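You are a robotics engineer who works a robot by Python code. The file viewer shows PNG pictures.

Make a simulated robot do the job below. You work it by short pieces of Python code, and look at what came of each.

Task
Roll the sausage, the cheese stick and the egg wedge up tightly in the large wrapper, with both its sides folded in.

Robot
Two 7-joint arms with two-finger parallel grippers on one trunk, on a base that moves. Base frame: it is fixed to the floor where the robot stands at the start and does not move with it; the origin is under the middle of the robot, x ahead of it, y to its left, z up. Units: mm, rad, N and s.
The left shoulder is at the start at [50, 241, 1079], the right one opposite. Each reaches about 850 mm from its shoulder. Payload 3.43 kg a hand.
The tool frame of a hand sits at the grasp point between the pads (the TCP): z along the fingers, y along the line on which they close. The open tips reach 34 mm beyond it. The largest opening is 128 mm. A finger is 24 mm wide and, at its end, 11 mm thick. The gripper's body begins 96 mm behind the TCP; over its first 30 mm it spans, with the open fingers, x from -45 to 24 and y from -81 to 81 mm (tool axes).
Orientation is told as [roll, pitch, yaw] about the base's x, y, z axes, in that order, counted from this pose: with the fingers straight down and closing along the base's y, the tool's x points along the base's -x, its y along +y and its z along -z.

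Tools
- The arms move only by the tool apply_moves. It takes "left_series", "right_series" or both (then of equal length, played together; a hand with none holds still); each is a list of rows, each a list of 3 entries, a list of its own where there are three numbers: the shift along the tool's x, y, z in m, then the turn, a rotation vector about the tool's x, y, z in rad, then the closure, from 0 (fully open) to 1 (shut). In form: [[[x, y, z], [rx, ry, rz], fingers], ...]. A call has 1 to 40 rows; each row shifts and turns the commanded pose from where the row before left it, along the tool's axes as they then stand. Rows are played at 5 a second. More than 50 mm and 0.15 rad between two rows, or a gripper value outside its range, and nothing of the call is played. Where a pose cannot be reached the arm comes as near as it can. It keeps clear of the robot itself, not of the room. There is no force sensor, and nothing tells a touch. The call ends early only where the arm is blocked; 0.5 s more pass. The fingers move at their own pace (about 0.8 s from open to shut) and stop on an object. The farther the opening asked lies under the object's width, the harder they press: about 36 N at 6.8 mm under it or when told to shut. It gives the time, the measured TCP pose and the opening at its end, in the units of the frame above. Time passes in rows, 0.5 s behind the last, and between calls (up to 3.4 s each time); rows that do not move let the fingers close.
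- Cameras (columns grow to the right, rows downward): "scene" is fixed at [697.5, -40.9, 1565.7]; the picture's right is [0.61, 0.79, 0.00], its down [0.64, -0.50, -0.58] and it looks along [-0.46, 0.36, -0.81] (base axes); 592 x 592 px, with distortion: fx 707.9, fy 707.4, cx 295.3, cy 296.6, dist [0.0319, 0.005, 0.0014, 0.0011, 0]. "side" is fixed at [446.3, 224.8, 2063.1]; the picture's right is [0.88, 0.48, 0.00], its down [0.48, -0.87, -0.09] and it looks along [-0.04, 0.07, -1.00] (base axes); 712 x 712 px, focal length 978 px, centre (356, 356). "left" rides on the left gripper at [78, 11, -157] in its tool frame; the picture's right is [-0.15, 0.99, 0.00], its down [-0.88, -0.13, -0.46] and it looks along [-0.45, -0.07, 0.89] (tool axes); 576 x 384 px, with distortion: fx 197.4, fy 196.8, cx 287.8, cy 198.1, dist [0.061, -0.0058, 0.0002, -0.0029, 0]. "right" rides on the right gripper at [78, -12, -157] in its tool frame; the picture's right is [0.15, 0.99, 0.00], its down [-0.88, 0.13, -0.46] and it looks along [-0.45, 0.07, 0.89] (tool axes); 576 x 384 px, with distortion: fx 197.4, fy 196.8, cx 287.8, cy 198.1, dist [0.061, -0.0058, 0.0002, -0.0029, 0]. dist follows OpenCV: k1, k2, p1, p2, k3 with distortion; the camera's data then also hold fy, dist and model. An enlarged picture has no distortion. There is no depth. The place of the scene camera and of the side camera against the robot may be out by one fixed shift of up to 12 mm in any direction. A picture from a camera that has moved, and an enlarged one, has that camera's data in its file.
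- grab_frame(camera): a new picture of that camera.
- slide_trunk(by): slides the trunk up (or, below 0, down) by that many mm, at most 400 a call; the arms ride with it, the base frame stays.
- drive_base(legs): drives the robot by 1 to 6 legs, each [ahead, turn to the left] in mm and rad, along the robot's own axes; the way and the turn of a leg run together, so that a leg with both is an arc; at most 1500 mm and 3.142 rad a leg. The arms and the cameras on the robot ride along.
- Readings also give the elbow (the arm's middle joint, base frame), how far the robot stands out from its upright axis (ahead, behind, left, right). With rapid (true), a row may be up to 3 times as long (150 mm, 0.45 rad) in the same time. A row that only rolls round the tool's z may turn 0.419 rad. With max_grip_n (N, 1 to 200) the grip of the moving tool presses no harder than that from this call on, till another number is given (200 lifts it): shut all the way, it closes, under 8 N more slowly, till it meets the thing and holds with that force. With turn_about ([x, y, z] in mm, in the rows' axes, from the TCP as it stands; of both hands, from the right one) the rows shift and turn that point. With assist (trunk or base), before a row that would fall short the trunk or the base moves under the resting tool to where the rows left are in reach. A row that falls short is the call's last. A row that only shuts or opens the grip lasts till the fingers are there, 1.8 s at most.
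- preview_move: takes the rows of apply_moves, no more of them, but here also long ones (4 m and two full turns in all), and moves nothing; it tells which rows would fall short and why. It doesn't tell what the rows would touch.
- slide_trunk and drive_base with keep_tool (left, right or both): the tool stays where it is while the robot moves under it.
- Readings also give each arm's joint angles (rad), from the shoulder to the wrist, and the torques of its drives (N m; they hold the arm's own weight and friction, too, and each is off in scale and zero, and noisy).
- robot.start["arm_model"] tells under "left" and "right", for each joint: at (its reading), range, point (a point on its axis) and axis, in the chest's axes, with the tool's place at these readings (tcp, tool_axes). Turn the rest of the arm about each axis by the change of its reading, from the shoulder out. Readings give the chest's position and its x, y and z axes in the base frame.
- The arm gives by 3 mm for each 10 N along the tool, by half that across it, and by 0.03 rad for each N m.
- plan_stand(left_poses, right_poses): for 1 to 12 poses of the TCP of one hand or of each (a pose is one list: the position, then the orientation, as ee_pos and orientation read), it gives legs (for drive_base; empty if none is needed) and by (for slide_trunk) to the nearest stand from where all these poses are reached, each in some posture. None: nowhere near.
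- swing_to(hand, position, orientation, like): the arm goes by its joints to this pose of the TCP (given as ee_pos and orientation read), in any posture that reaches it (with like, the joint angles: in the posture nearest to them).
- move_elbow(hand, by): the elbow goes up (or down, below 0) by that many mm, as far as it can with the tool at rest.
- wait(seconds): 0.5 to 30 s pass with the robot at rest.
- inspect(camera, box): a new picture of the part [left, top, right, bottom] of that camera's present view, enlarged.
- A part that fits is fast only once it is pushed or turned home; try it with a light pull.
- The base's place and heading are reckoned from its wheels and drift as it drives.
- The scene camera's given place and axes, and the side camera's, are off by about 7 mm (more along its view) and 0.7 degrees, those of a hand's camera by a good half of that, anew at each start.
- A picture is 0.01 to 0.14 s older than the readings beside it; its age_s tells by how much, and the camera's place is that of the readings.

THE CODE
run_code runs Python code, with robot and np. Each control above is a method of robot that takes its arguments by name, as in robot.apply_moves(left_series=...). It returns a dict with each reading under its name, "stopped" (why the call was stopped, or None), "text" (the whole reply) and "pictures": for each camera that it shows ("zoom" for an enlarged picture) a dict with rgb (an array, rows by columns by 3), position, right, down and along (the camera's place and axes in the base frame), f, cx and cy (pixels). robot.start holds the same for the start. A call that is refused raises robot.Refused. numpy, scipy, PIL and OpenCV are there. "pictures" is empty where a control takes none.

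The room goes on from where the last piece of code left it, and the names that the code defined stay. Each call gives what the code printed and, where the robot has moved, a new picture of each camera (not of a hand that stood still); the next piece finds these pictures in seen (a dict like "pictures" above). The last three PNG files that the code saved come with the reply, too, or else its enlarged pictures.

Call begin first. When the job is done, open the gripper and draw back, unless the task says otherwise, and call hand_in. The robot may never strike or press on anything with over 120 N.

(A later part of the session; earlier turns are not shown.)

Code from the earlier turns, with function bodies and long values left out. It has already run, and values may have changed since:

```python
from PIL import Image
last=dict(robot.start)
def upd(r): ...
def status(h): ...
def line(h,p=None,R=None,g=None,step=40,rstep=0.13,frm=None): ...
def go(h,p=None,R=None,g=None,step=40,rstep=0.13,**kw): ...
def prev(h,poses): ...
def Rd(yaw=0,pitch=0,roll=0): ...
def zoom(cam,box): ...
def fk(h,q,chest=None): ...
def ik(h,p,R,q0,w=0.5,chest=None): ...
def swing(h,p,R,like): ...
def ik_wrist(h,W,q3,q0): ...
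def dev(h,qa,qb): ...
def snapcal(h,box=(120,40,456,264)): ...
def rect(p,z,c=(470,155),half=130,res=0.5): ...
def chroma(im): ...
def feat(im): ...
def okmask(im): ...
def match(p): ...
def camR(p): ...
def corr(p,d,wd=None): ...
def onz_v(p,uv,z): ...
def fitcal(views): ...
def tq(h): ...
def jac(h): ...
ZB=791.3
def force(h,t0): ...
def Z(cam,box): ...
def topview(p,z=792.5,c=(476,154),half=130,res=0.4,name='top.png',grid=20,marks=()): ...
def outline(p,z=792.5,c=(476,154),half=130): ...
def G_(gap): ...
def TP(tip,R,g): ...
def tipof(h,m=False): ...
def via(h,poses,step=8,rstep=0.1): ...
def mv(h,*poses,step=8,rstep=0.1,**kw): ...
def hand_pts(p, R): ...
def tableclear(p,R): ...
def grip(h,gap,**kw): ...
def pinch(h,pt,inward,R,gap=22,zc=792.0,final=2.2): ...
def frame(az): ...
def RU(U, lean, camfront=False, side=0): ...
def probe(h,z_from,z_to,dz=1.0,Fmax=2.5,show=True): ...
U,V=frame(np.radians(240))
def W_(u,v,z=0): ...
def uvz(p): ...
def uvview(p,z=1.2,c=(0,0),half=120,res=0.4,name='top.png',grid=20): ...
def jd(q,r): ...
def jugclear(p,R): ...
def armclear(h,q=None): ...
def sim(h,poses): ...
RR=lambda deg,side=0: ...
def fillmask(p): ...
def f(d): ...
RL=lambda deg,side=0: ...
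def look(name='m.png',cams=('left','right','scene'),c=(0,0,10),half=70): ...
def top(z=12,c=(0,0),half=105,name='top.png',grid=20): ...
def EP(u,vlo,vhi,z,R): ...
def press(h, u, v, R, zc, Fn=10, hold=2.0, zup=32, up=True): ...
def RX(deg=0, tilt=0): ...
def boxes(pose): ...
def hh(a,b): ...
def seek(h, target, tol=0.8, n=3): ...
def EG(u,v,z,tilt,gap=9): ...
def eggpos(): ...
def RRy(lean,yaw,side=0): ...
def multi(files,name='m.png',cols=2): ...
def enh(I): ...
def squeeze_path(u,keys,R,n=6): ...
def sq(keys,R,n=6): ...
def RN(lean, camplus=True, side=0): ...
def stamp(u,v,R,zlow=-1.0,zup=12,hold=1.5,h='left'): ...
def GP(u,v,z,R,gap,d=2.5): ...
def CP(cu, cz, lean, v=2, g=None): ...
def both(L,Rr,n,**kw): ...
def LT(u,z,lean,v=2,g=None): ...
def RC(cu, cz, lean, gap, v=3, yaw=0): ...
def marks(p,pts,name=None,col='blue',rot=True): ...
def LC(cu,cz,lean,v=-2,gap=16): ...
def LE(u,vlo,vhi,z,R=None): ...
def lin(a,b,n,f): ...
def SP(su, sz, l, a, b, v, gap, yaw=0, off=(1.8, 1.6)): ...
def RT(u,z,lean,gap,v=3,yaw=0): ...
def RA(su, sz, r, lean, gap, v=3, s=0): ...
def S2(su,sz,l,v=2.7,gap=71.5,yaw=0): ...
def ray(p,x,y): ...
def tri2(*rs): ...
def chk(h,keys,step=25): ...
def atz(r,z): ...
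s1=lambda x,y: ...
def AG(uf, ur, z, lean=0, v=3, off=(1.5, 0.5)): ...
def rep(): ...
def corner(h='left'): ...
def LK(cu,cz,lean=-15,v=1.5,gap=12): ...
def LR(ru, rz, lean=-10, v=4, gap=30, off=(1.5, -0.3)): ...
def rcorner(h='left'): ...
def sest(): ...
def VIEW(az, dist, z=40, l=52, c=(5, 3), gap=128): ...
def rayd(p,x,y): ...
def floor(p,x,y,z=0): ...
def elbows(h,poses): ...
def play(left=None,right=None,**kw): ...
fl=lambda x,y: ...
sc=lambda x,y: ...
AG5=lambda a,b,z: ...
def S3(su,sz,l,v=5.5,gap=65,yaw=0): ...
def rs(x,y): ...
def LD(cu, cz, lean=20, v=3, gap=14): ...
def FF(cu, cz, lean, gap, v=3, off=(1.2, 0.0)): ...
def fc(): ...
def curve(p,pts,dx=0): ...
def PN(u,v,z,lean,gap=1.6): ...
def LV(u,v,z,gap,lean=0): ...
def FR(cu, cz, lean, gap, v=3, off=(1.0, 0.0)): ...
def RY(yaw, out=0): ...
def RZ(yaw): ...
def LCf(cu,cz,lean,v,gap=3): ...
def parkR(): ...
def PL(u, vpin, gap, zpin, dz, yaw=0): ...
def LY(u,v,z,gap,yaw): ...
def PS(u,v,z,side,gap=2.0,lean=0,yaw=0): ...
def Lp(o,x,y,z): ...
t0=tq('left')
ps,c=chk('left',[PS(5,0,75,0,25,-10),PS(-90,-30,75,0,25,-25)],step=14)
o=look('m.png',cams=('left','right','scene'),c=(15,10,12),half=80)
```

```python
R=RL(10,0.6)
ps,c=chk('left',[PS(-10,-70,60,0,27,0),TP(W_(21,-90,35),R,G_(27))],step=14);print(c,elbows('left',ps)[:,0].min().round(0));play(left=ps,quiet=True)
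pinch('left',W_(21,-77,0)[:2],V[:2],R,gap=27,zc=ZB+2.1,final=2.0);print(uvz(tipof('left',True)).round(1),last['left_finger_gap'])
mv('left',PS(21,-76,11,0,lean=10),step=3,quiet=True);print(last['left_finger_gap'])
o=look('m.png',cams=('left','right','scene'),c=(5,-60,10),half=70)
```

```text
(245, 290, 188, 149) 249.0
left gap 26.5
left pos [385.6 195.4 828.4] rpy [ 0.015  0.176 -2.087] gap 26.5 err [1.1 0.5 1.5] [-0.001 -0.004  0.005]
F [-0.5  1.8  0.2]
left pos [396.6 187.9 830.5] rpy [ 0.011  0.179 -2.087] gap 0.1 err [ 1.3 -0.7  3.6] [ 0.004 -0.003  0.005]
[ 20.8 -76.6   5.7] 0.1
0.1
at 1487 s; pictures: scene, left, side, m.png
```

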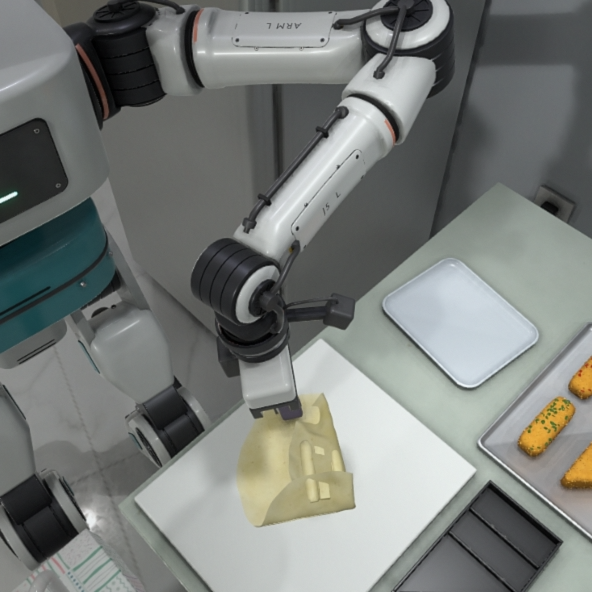

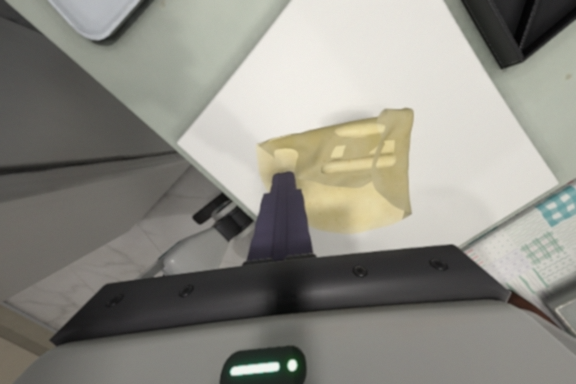

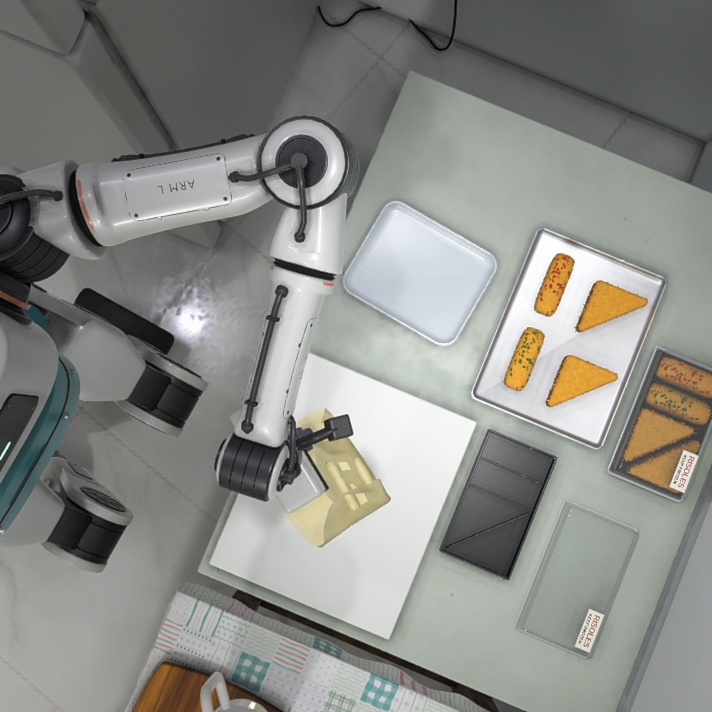

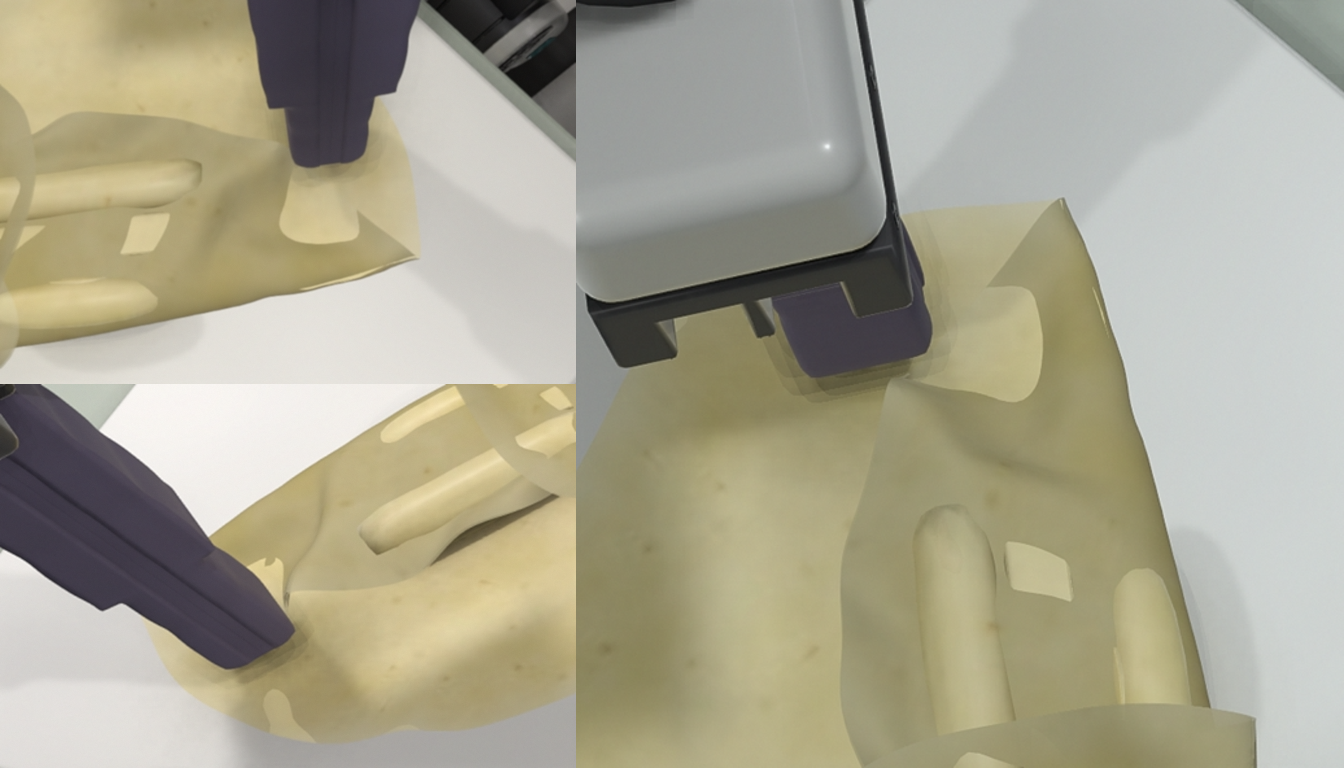

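```python
def pinch2(pt,inward,R,gap=27,z0=3.0,Fn=3.5,final=2.0,zmin=-3.0):
    h='left';pt=np.array(pt,float);n=np.array(inward,float)
    c=lambda g,z:[*(pt-n*g/2),ZB+z]
    mv(h,TP(c(gap,z0+14),R,G_(gap)),step=10,quiet=True);grip(h,gap)
    mv(h,TP(c(gap,z0+4),R,G_(gap)),step=5,quiet=True);t0=tq(h);z=z0
    while True:
        mv(h,TP(c(gap,z),R,G_(gap)),step=3,quiet=True);F=force(h,t0);print(round(z,1),uvz(tipof(h,True)).round(1),F.round(1))
        if F[2]<-Fn or z<=zmin: break
        z-=1.0
    gs=list(np.arange(gap-3,4,-3))+[final]
    play(**{h:[TP(c(g,z),R,G_(g)) for g in gs]+[TP(c(final,z),R,G_(final))]*2},quiet=True)
    print('gap',last[h+'_finger_gap'],uvz(tipof(h,True)).round(1),force(h,t0).round(1))
pinch2(W_(21,-77,0)[:2],V[:2],RL(10,0.6),z0=2.0)
mv('left',PS(21,-76,11,0,lean=10),step=3,quiet=True);print(last['left_finger_gap'])
o=look('m.png',cams=('left','right','scene'),c=(5,-60,10),half=70)
```

```text
left gap 26.9
2.0 [ 20.7 -88.8   3.9] [-0.5  0.1  0.4]
1.0 [ 20.8 -88.6   3.8] [ 0.1  0.  -1.6]
0.0 [ 20.9 -88.9   3.6] [-1.6  1.9 -2.5]
-1.0 [ 20.9 -88.7   3.5] [ 0.2 -0.9 -5.8]
gap 2.4 [ 21.  -77.3   3.7] [ 0.4 -0.9 -3.4]
2.4
at 1494 s; pictures: scene, side, m.png
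```

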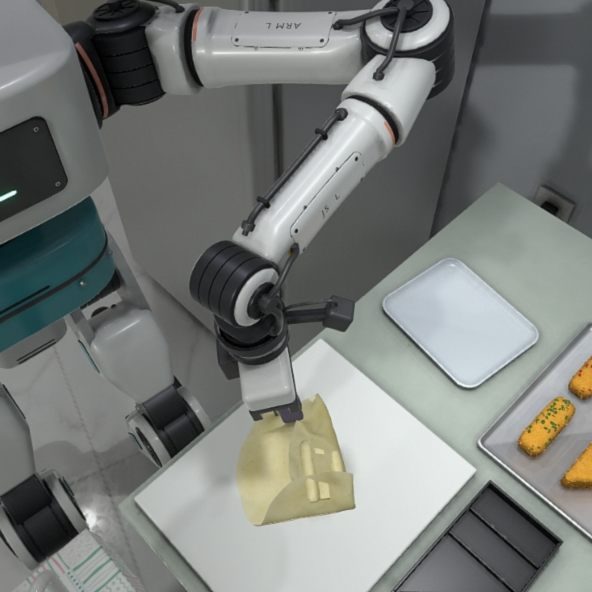

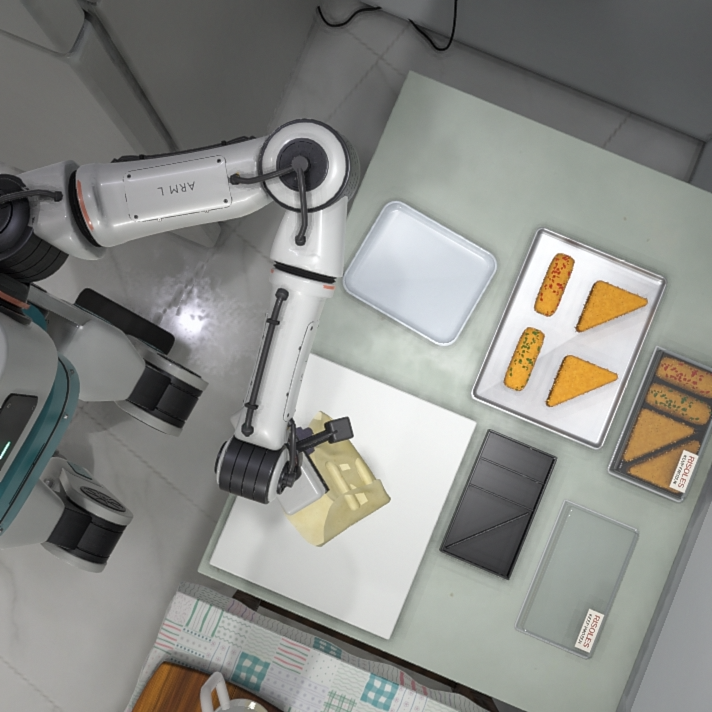

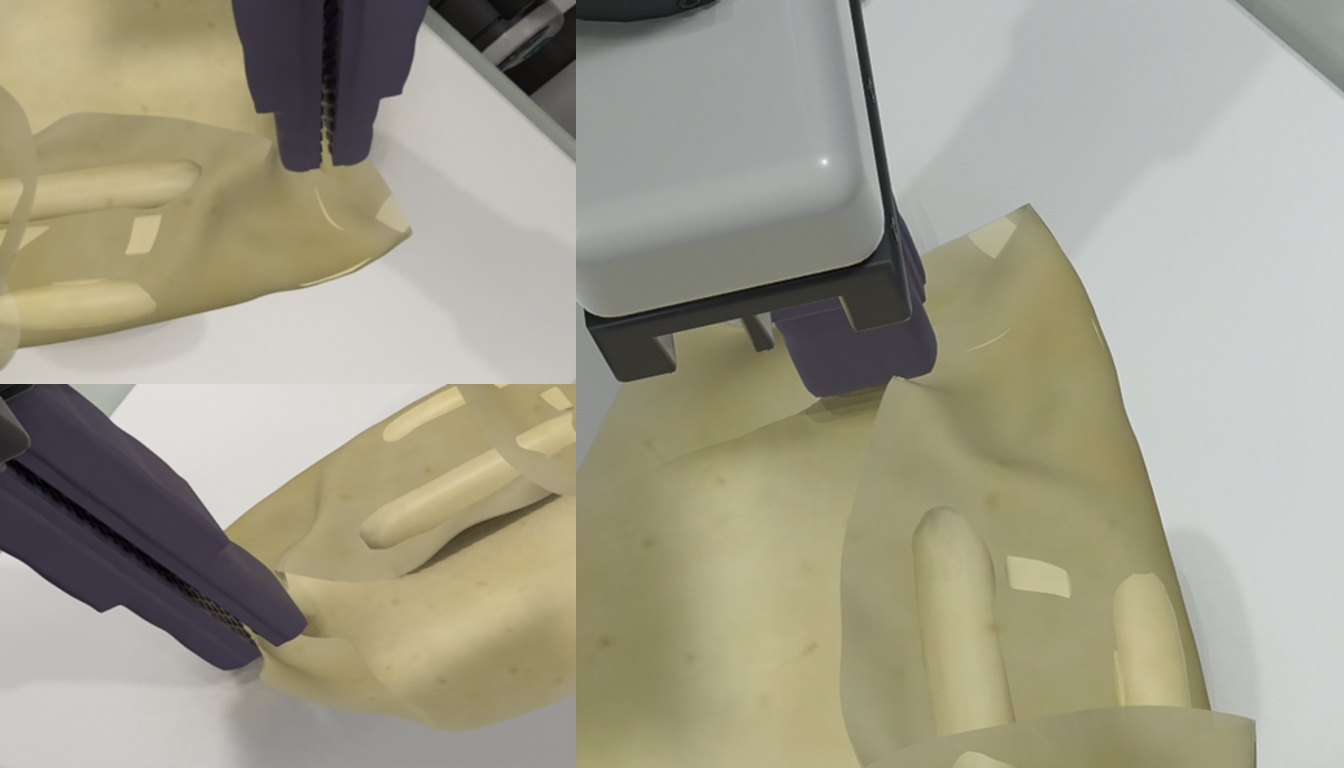

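```python
ps,c=chk('left',[PS(21,-72,20,0,lean=10),PS(21,-63,32,0,lean=9),PS(21,-50,39,-6,lean=8),PS(21,-37,40,-16,lean=6),PS(21,-26,35,-28,lean=4),PS(21,-17,29.5,-38,lean=2)],step=4);print(c)
assert c[0]>15 and c[2]>12
play(left=ps,quiet=True)
print(uvz(tipof('left',True)).round(1),last['left_finger_gap'])
t=top(z=15,c=(10,0),half=115,name='top.png')
o=look('m.png',cams=('left','right','scene'),c=(5,-20,15),half=80)
```

```text
(148, 278, 123, 76)
[ 21.5 -16.   32.5] 2.3
at 1500 s; pictures: scene, left, side, top.png, m.png
```

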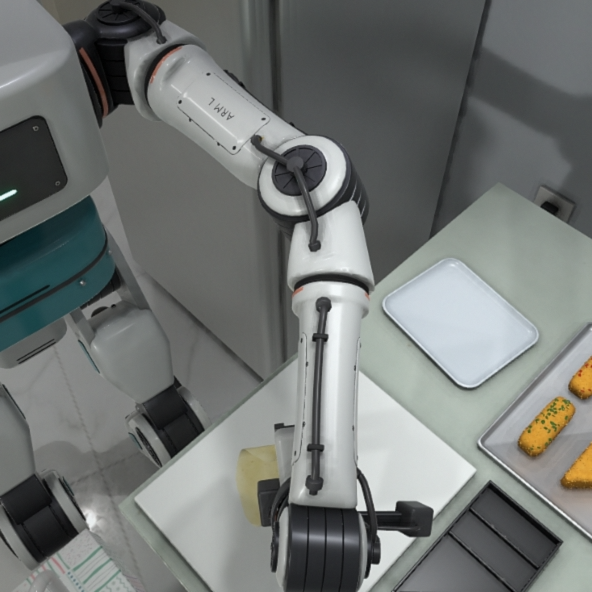

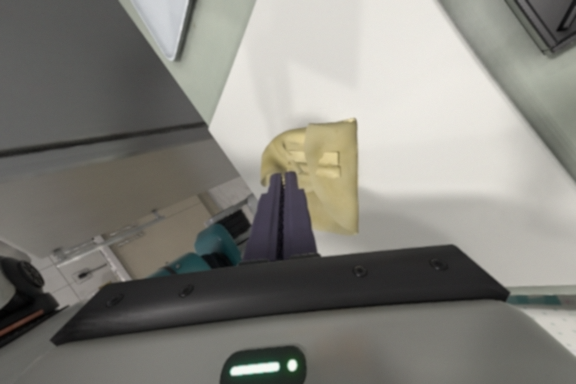

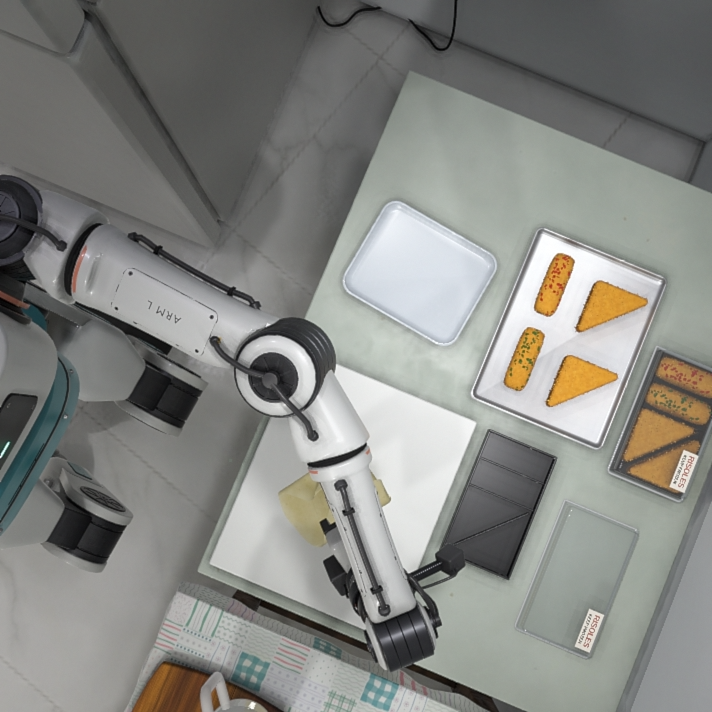

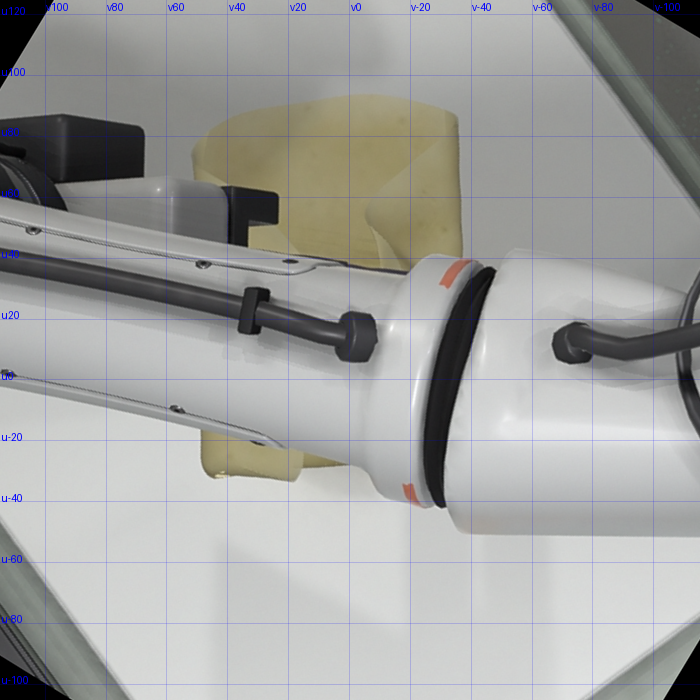

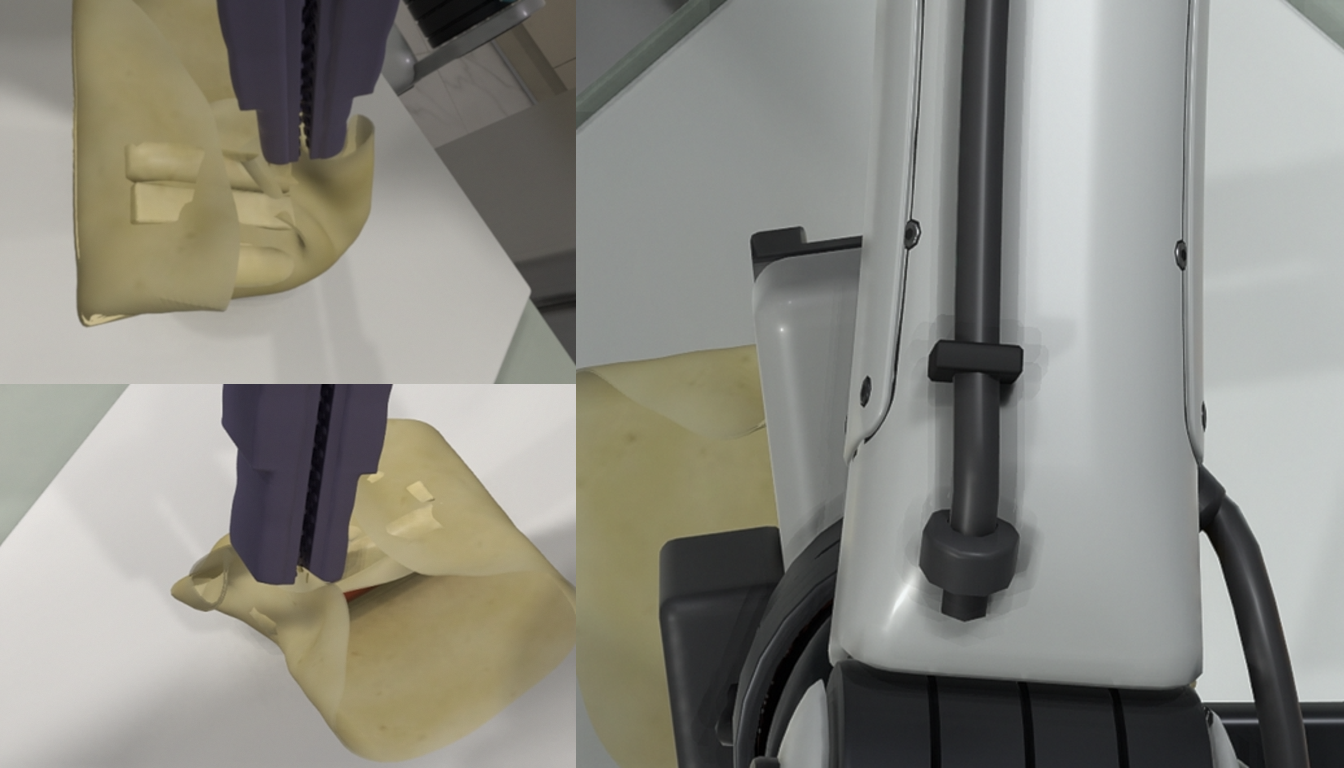

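```python
o=look('m.png',cams=('left','right'),c=(5,-40,15),half=45)
a=Image.open('m.png').copy();a.resize((864,1152)).save('m.png')
print(last['left_elbow'],last['right_ee_pos'])
```

```text
[357.2, 254.0, 1099.7] [317.8, -291.0, 1094.5]
at 1500 s; pictures: m.png
```

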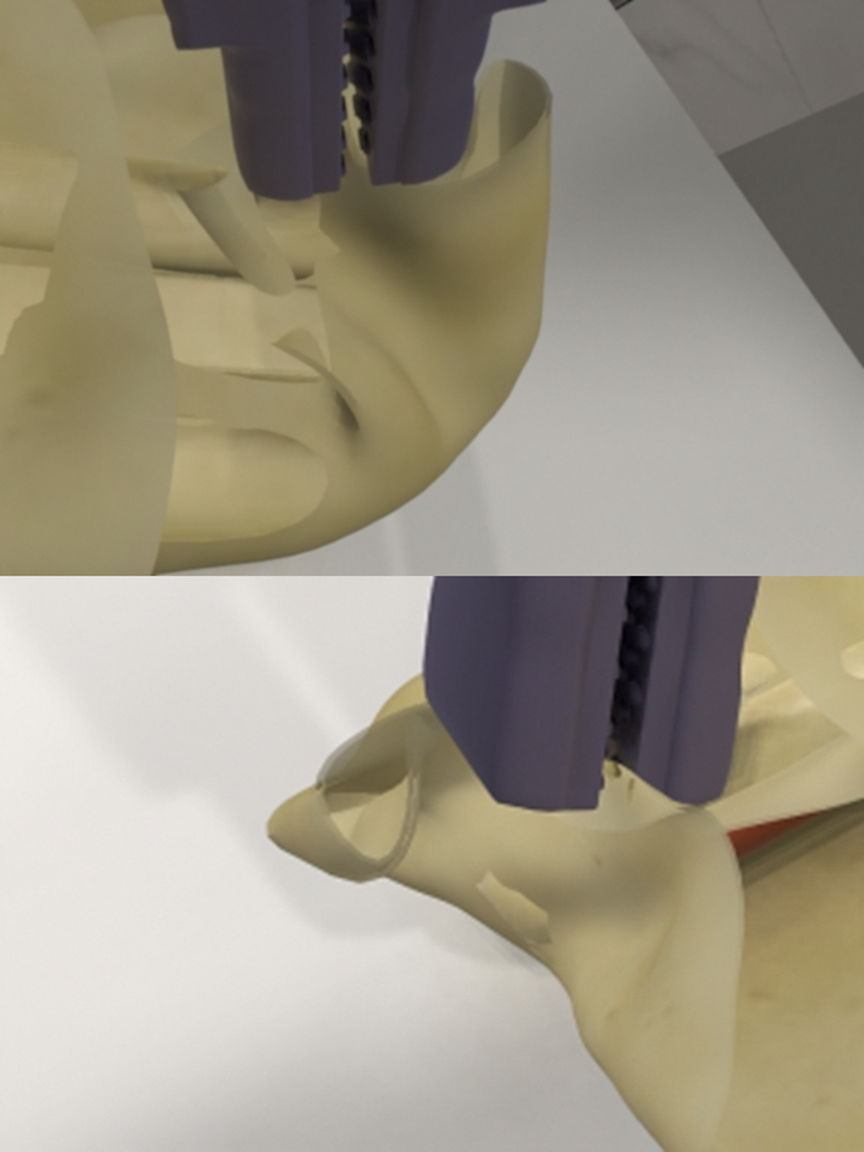

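```python
mv('left',PS(20,-26,36,-28,lean=4),PS(18,-40,40,-14,lean=2),PS(12,-54,36,-4,lean=-4),PS(4,-56,34,0,lean=-12),step=3,quiet=True)
print(uvz(tipof('left',True)).round(1),last['left_finger_gap'])
o=look('m.png',cams=('left','right','scene'),c=(0,-45,15),half=70)
```

```text
[  4.1 -54.9  36.9] 2.1
at 1506 s; pictures: scene, left, side, m.png
```

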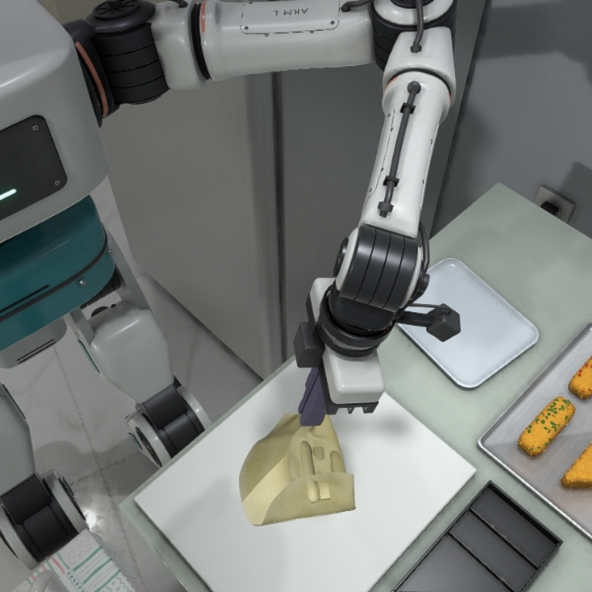

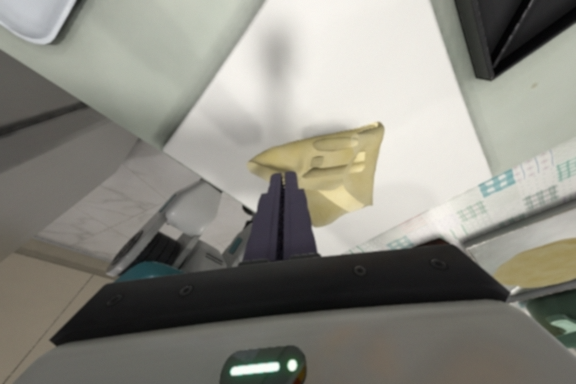

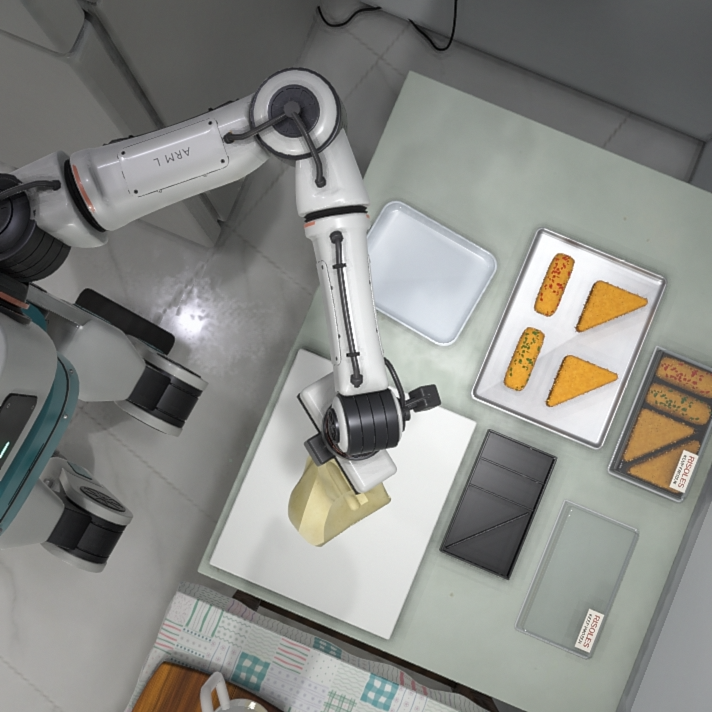

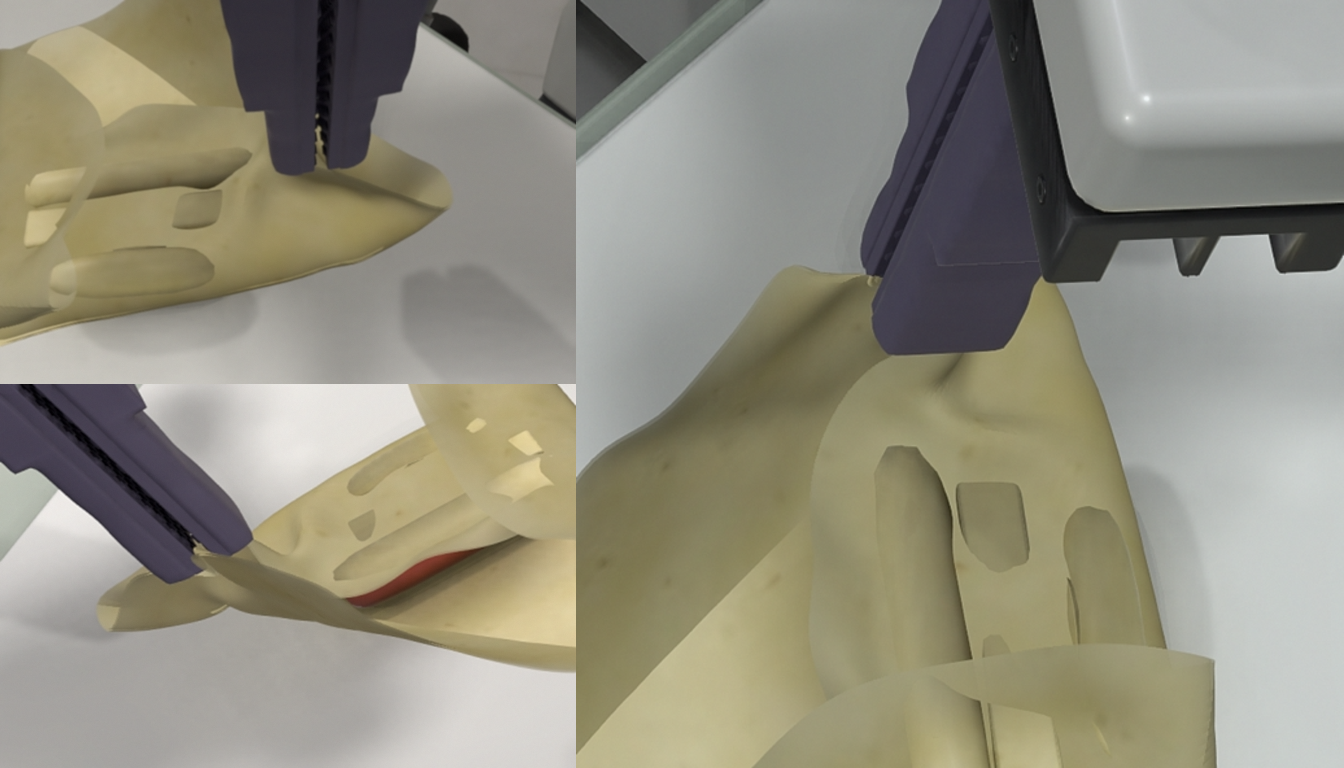

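```python
mv('left',PS(14,-60,31,0,lean=0),PS(20,-69,20,0,lean=8),PS(21,-76,8,0,lean=10),step=3,quiet=True)
play(left=[PS(21,-76-(g-2)/2,8,0,g,lean=10) for g in(6,10,14,18,18)],quiet=True)
mv('left',PS(21,-84,35,0,18,lean=10),step=5,quiet=True)
ps,c=chk('left',[PS(-30,-60,70,0,25,-5),PS(-90,-30,75,0,25,-25)],step=14);print(c);play(left=ps,quiet=True)
t=top(z=8,c=(10,0),half=115,name='top.png')
o=look('m.png',cams=('left','right','scene'),c=(0,-50,10),half=70)
```

```text
(253, 304, 196, 159)
at 1516 s; pictures: scene, left, side, top.png, m.png
```

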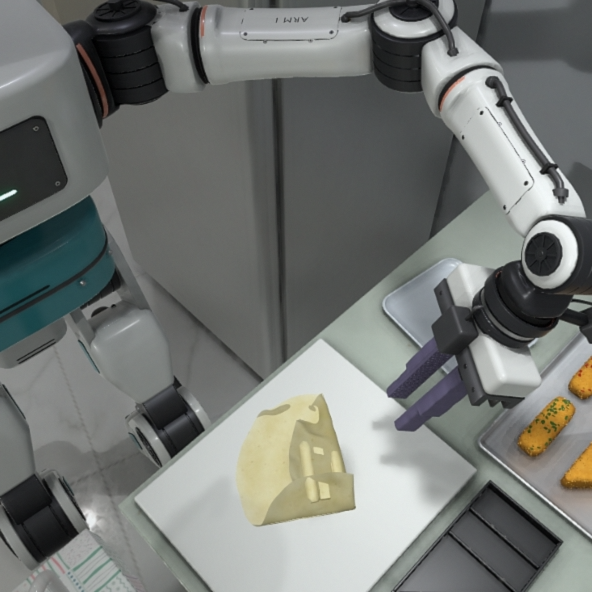

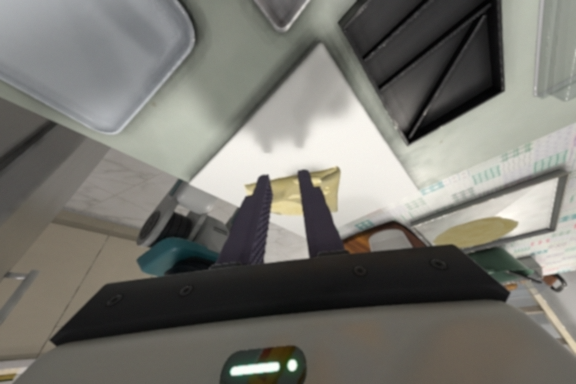

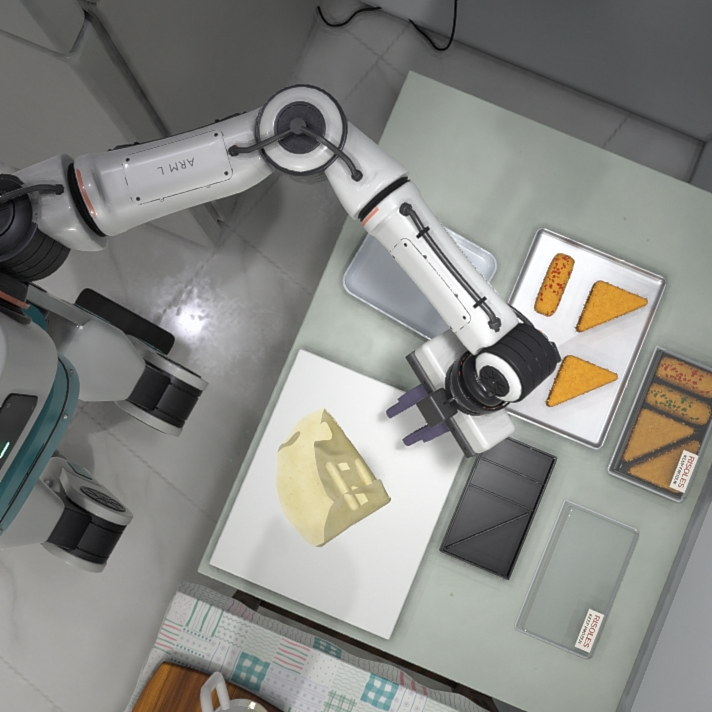

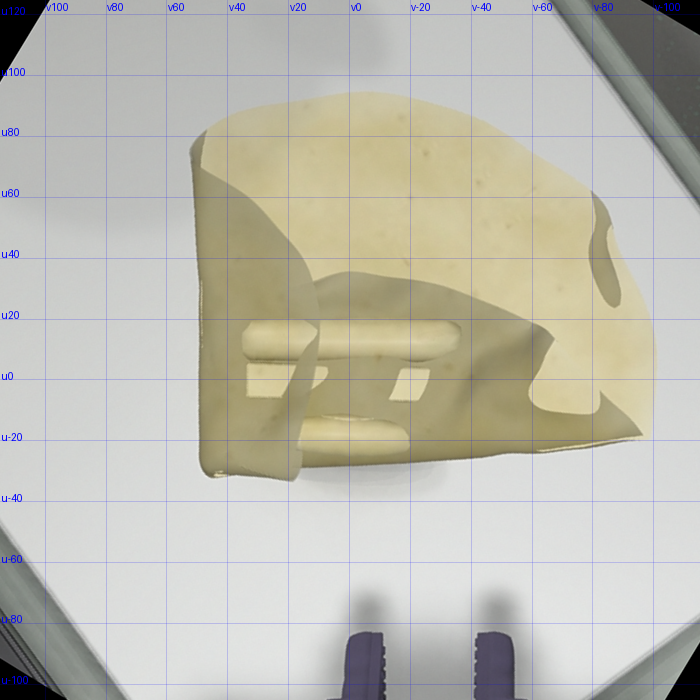

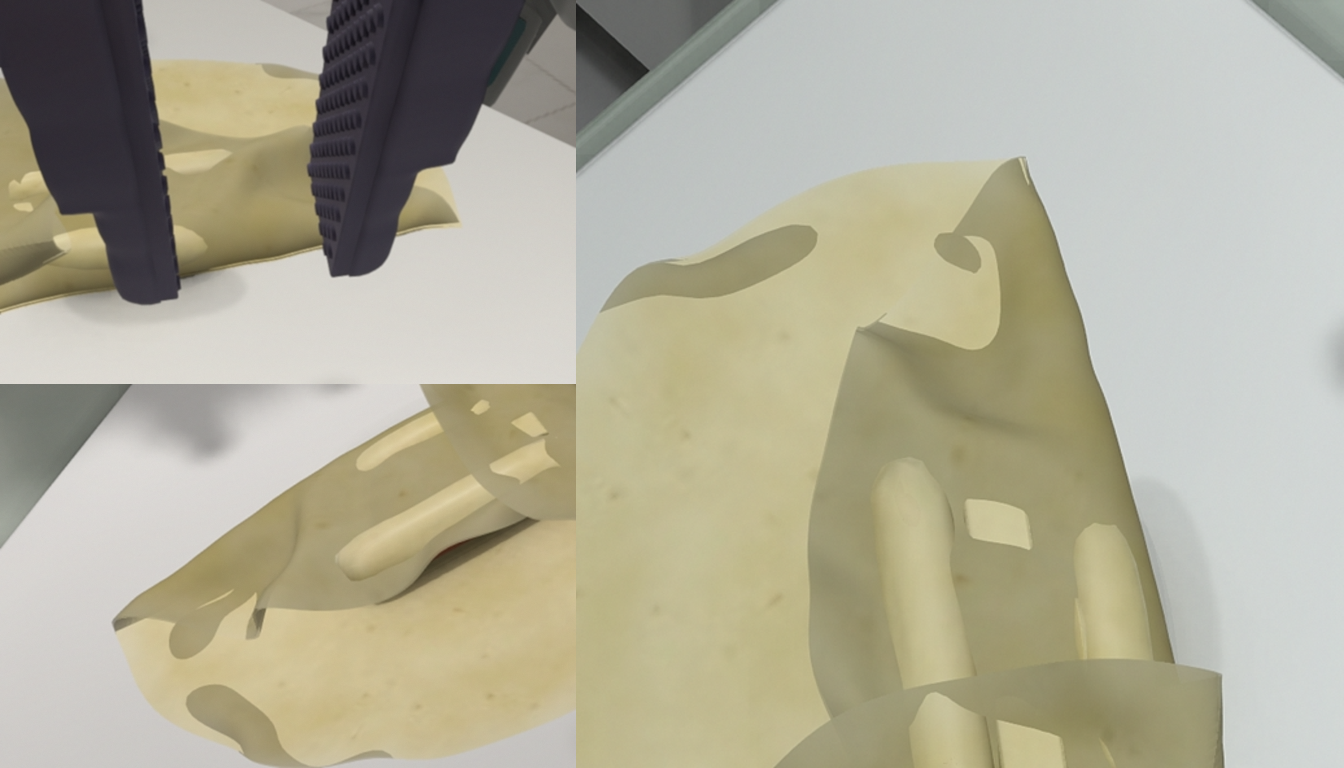

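```python
ps,c=chk('left',[PS(-25,-52,55,0,0,-5),PS(-19,-52,24,0,0)],step=14);print(c);play(left=ps,quiet=True)
t0=tq('left');mv('left',PS(-18,-52,12,0,0),PS(-16,-52,5,0,0),PS(-16,-52,-1.5,0,0),step=2.5,quiet=True);print(uvz(tipof('left',True)).round(1),force('left',t0).round(1));upd(robot.wait(seconds=1))
mv('left',PS(-16,-52,25,0,0),step=5,quiet=True)
mv('left',PS(-2,-88,25,3,27,lean=-10),step=8,quiet=True)
o=look('m0.png',cams=('left','right','scene'),c=(-5,-60,10),half=60)
```

```text
(281, 368, 224, 149)
[-14.8 -50.9   1. ] [ 1.5 -2.2 -7.4]
at 1525 s; pictures: scene, left, side, m0.png
```

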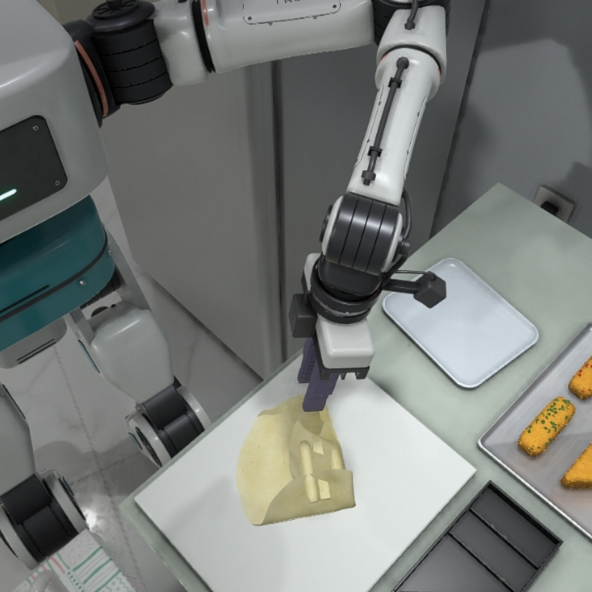

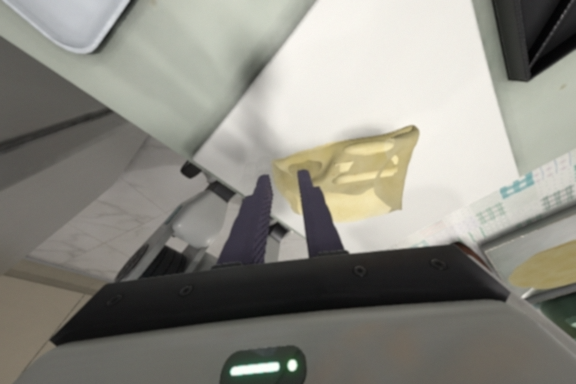

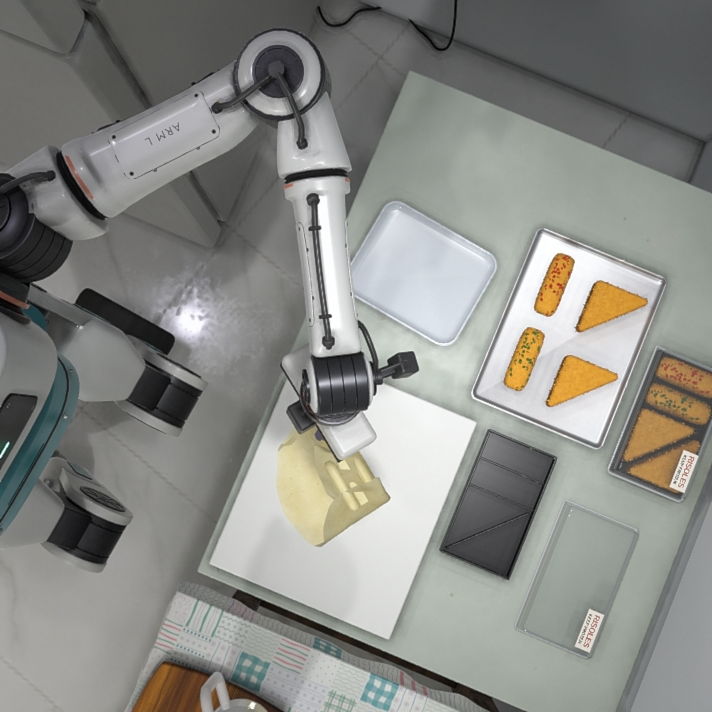

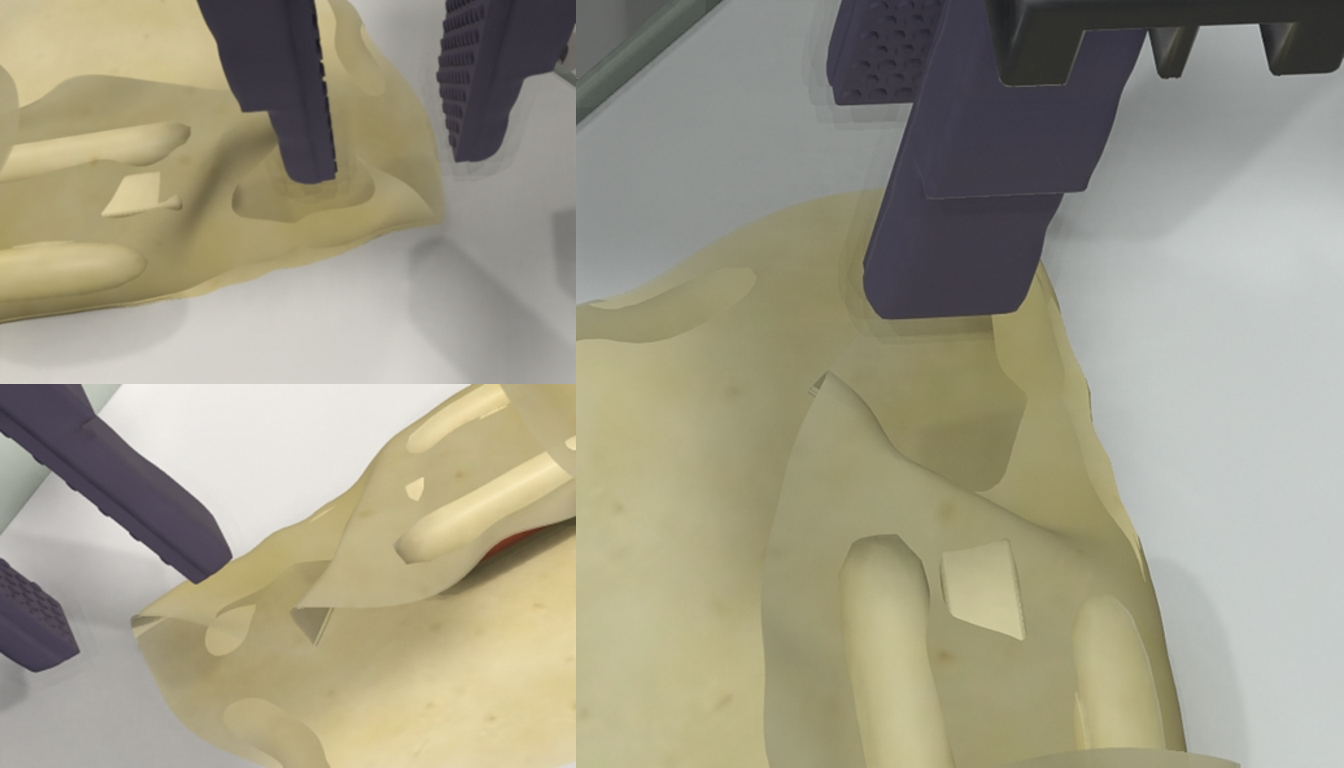

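```python
pinch2(W_(-1,-77,0)[:2],V[:2],RL(-10,2.0),z0=3.0)
mv('left',PS(-1,-76,11,0,lean=-10),step=3,quiet=True);print(last['left_finger_gap'])
if last['left_finger_gap']>1.5:
    mv('left',PS(-1,-71,21,0,lean=-10),PS(-1,-62,33,0,lean=-9),PS(0,-49,40,-6,lean=-8),step=4,quiet=True);print(last['left_finger_gap'])
o=look('m.png',cams=('left','right','scene'),c=(5,-45,15),half=70)
```

```text
left gap 26.7
3.0 [ -0.8 -90.1   5.7] [ 0.4 -0.1  0.1]
2.0 [ -0.4 -90.2   5.5] [-0.1  0.7  0.6]
1.0 [ -0.4 -90.1   5.3] [-0.8  2.4  0.7]
0.0 [ -1.  -88.6   3.3] [ 0.7  0.  -2.6]
-1.0 [ -1.  -88.6   3.2] [-1.2  2.3 -2.9]
-2.0 [ -1.  -88.4   3.1] [ 1.8 -0.6 -8.4]
gap 2.5 [ -1.2 -77.7   3.9] [ 1.4 -1.3 -7.7]
2.5
2.4
at 1537 s; pictures: scene, left, side, m.png
```

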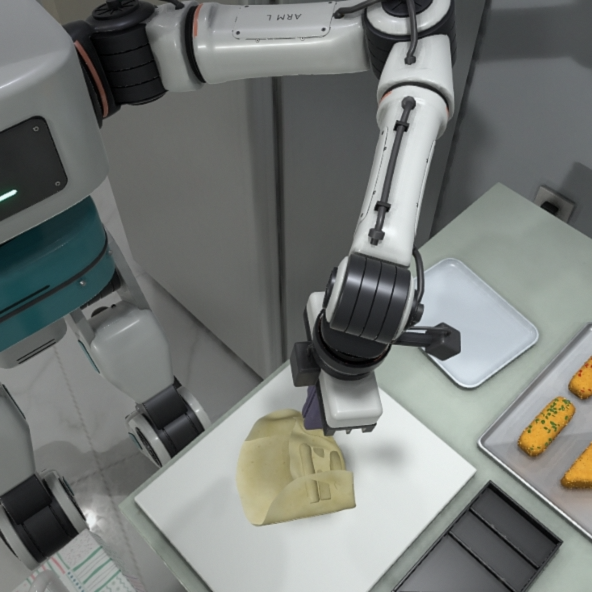

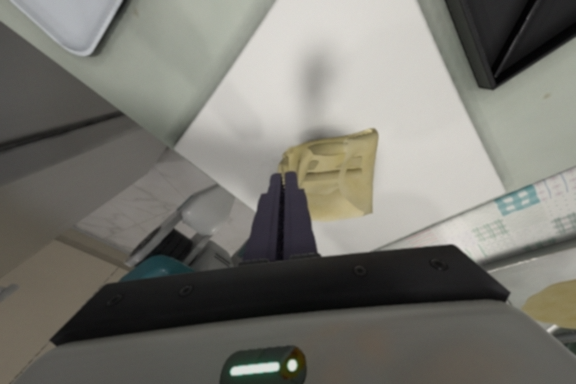

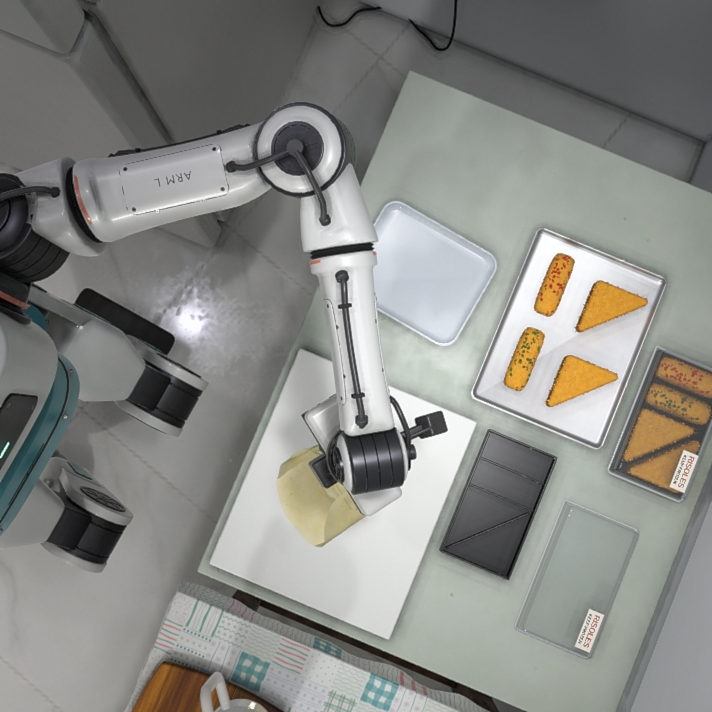

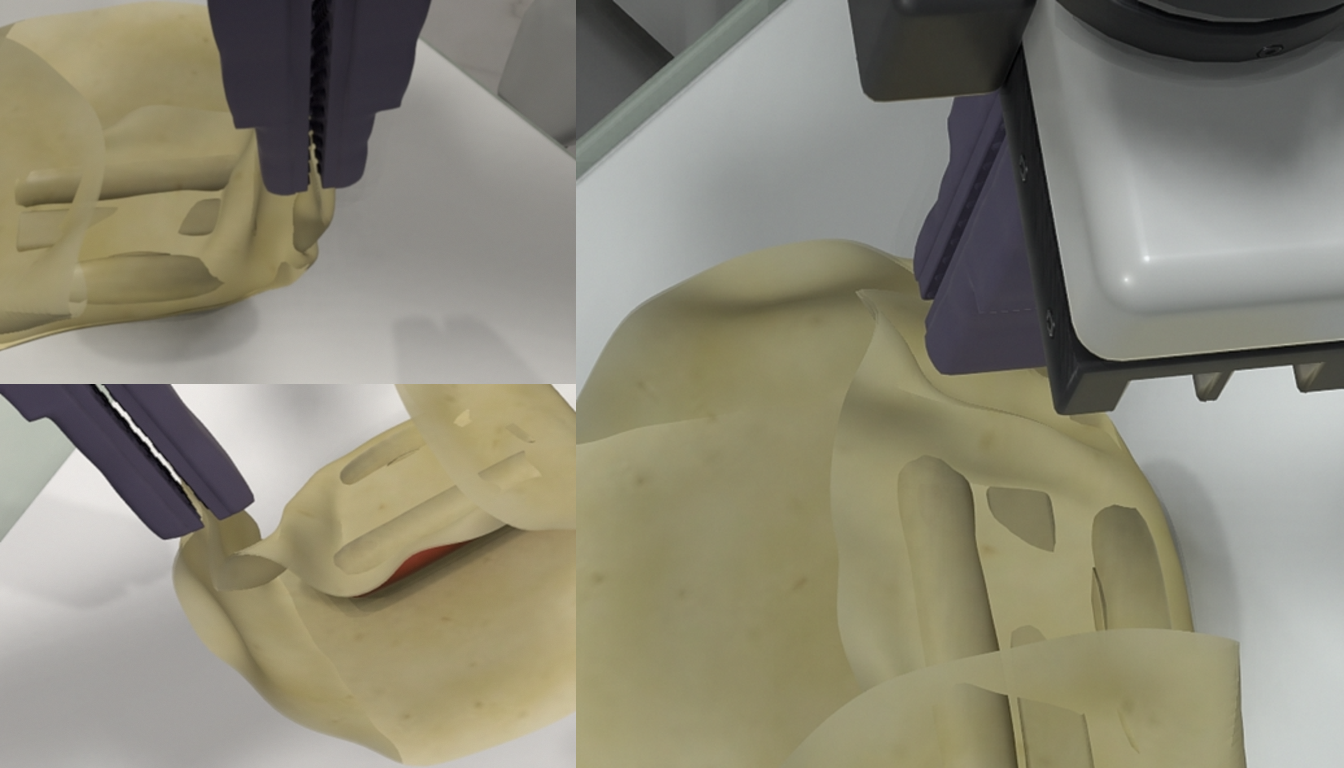

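```python
ps,c=chk('left',[PS(1,-36,41,-16,lean=-7),PS(2,-24,36,-26,lean=-6),PS(3,-14,30,-34,lean=-5)],step=3);print(c)
play(left=ps,quiet=True)
print(uvz(tipof('left',True)).round(1),last['left_finger_gap'])
o=look('m.png',cams=('left','right','scene'),c=(15,-20,15),half=75)
```

```text
(202, 354, 161, 85)
[  2.9 -14.   31.8] 2.2
at 1541 s; pictures: scene, left, side, m.png
```

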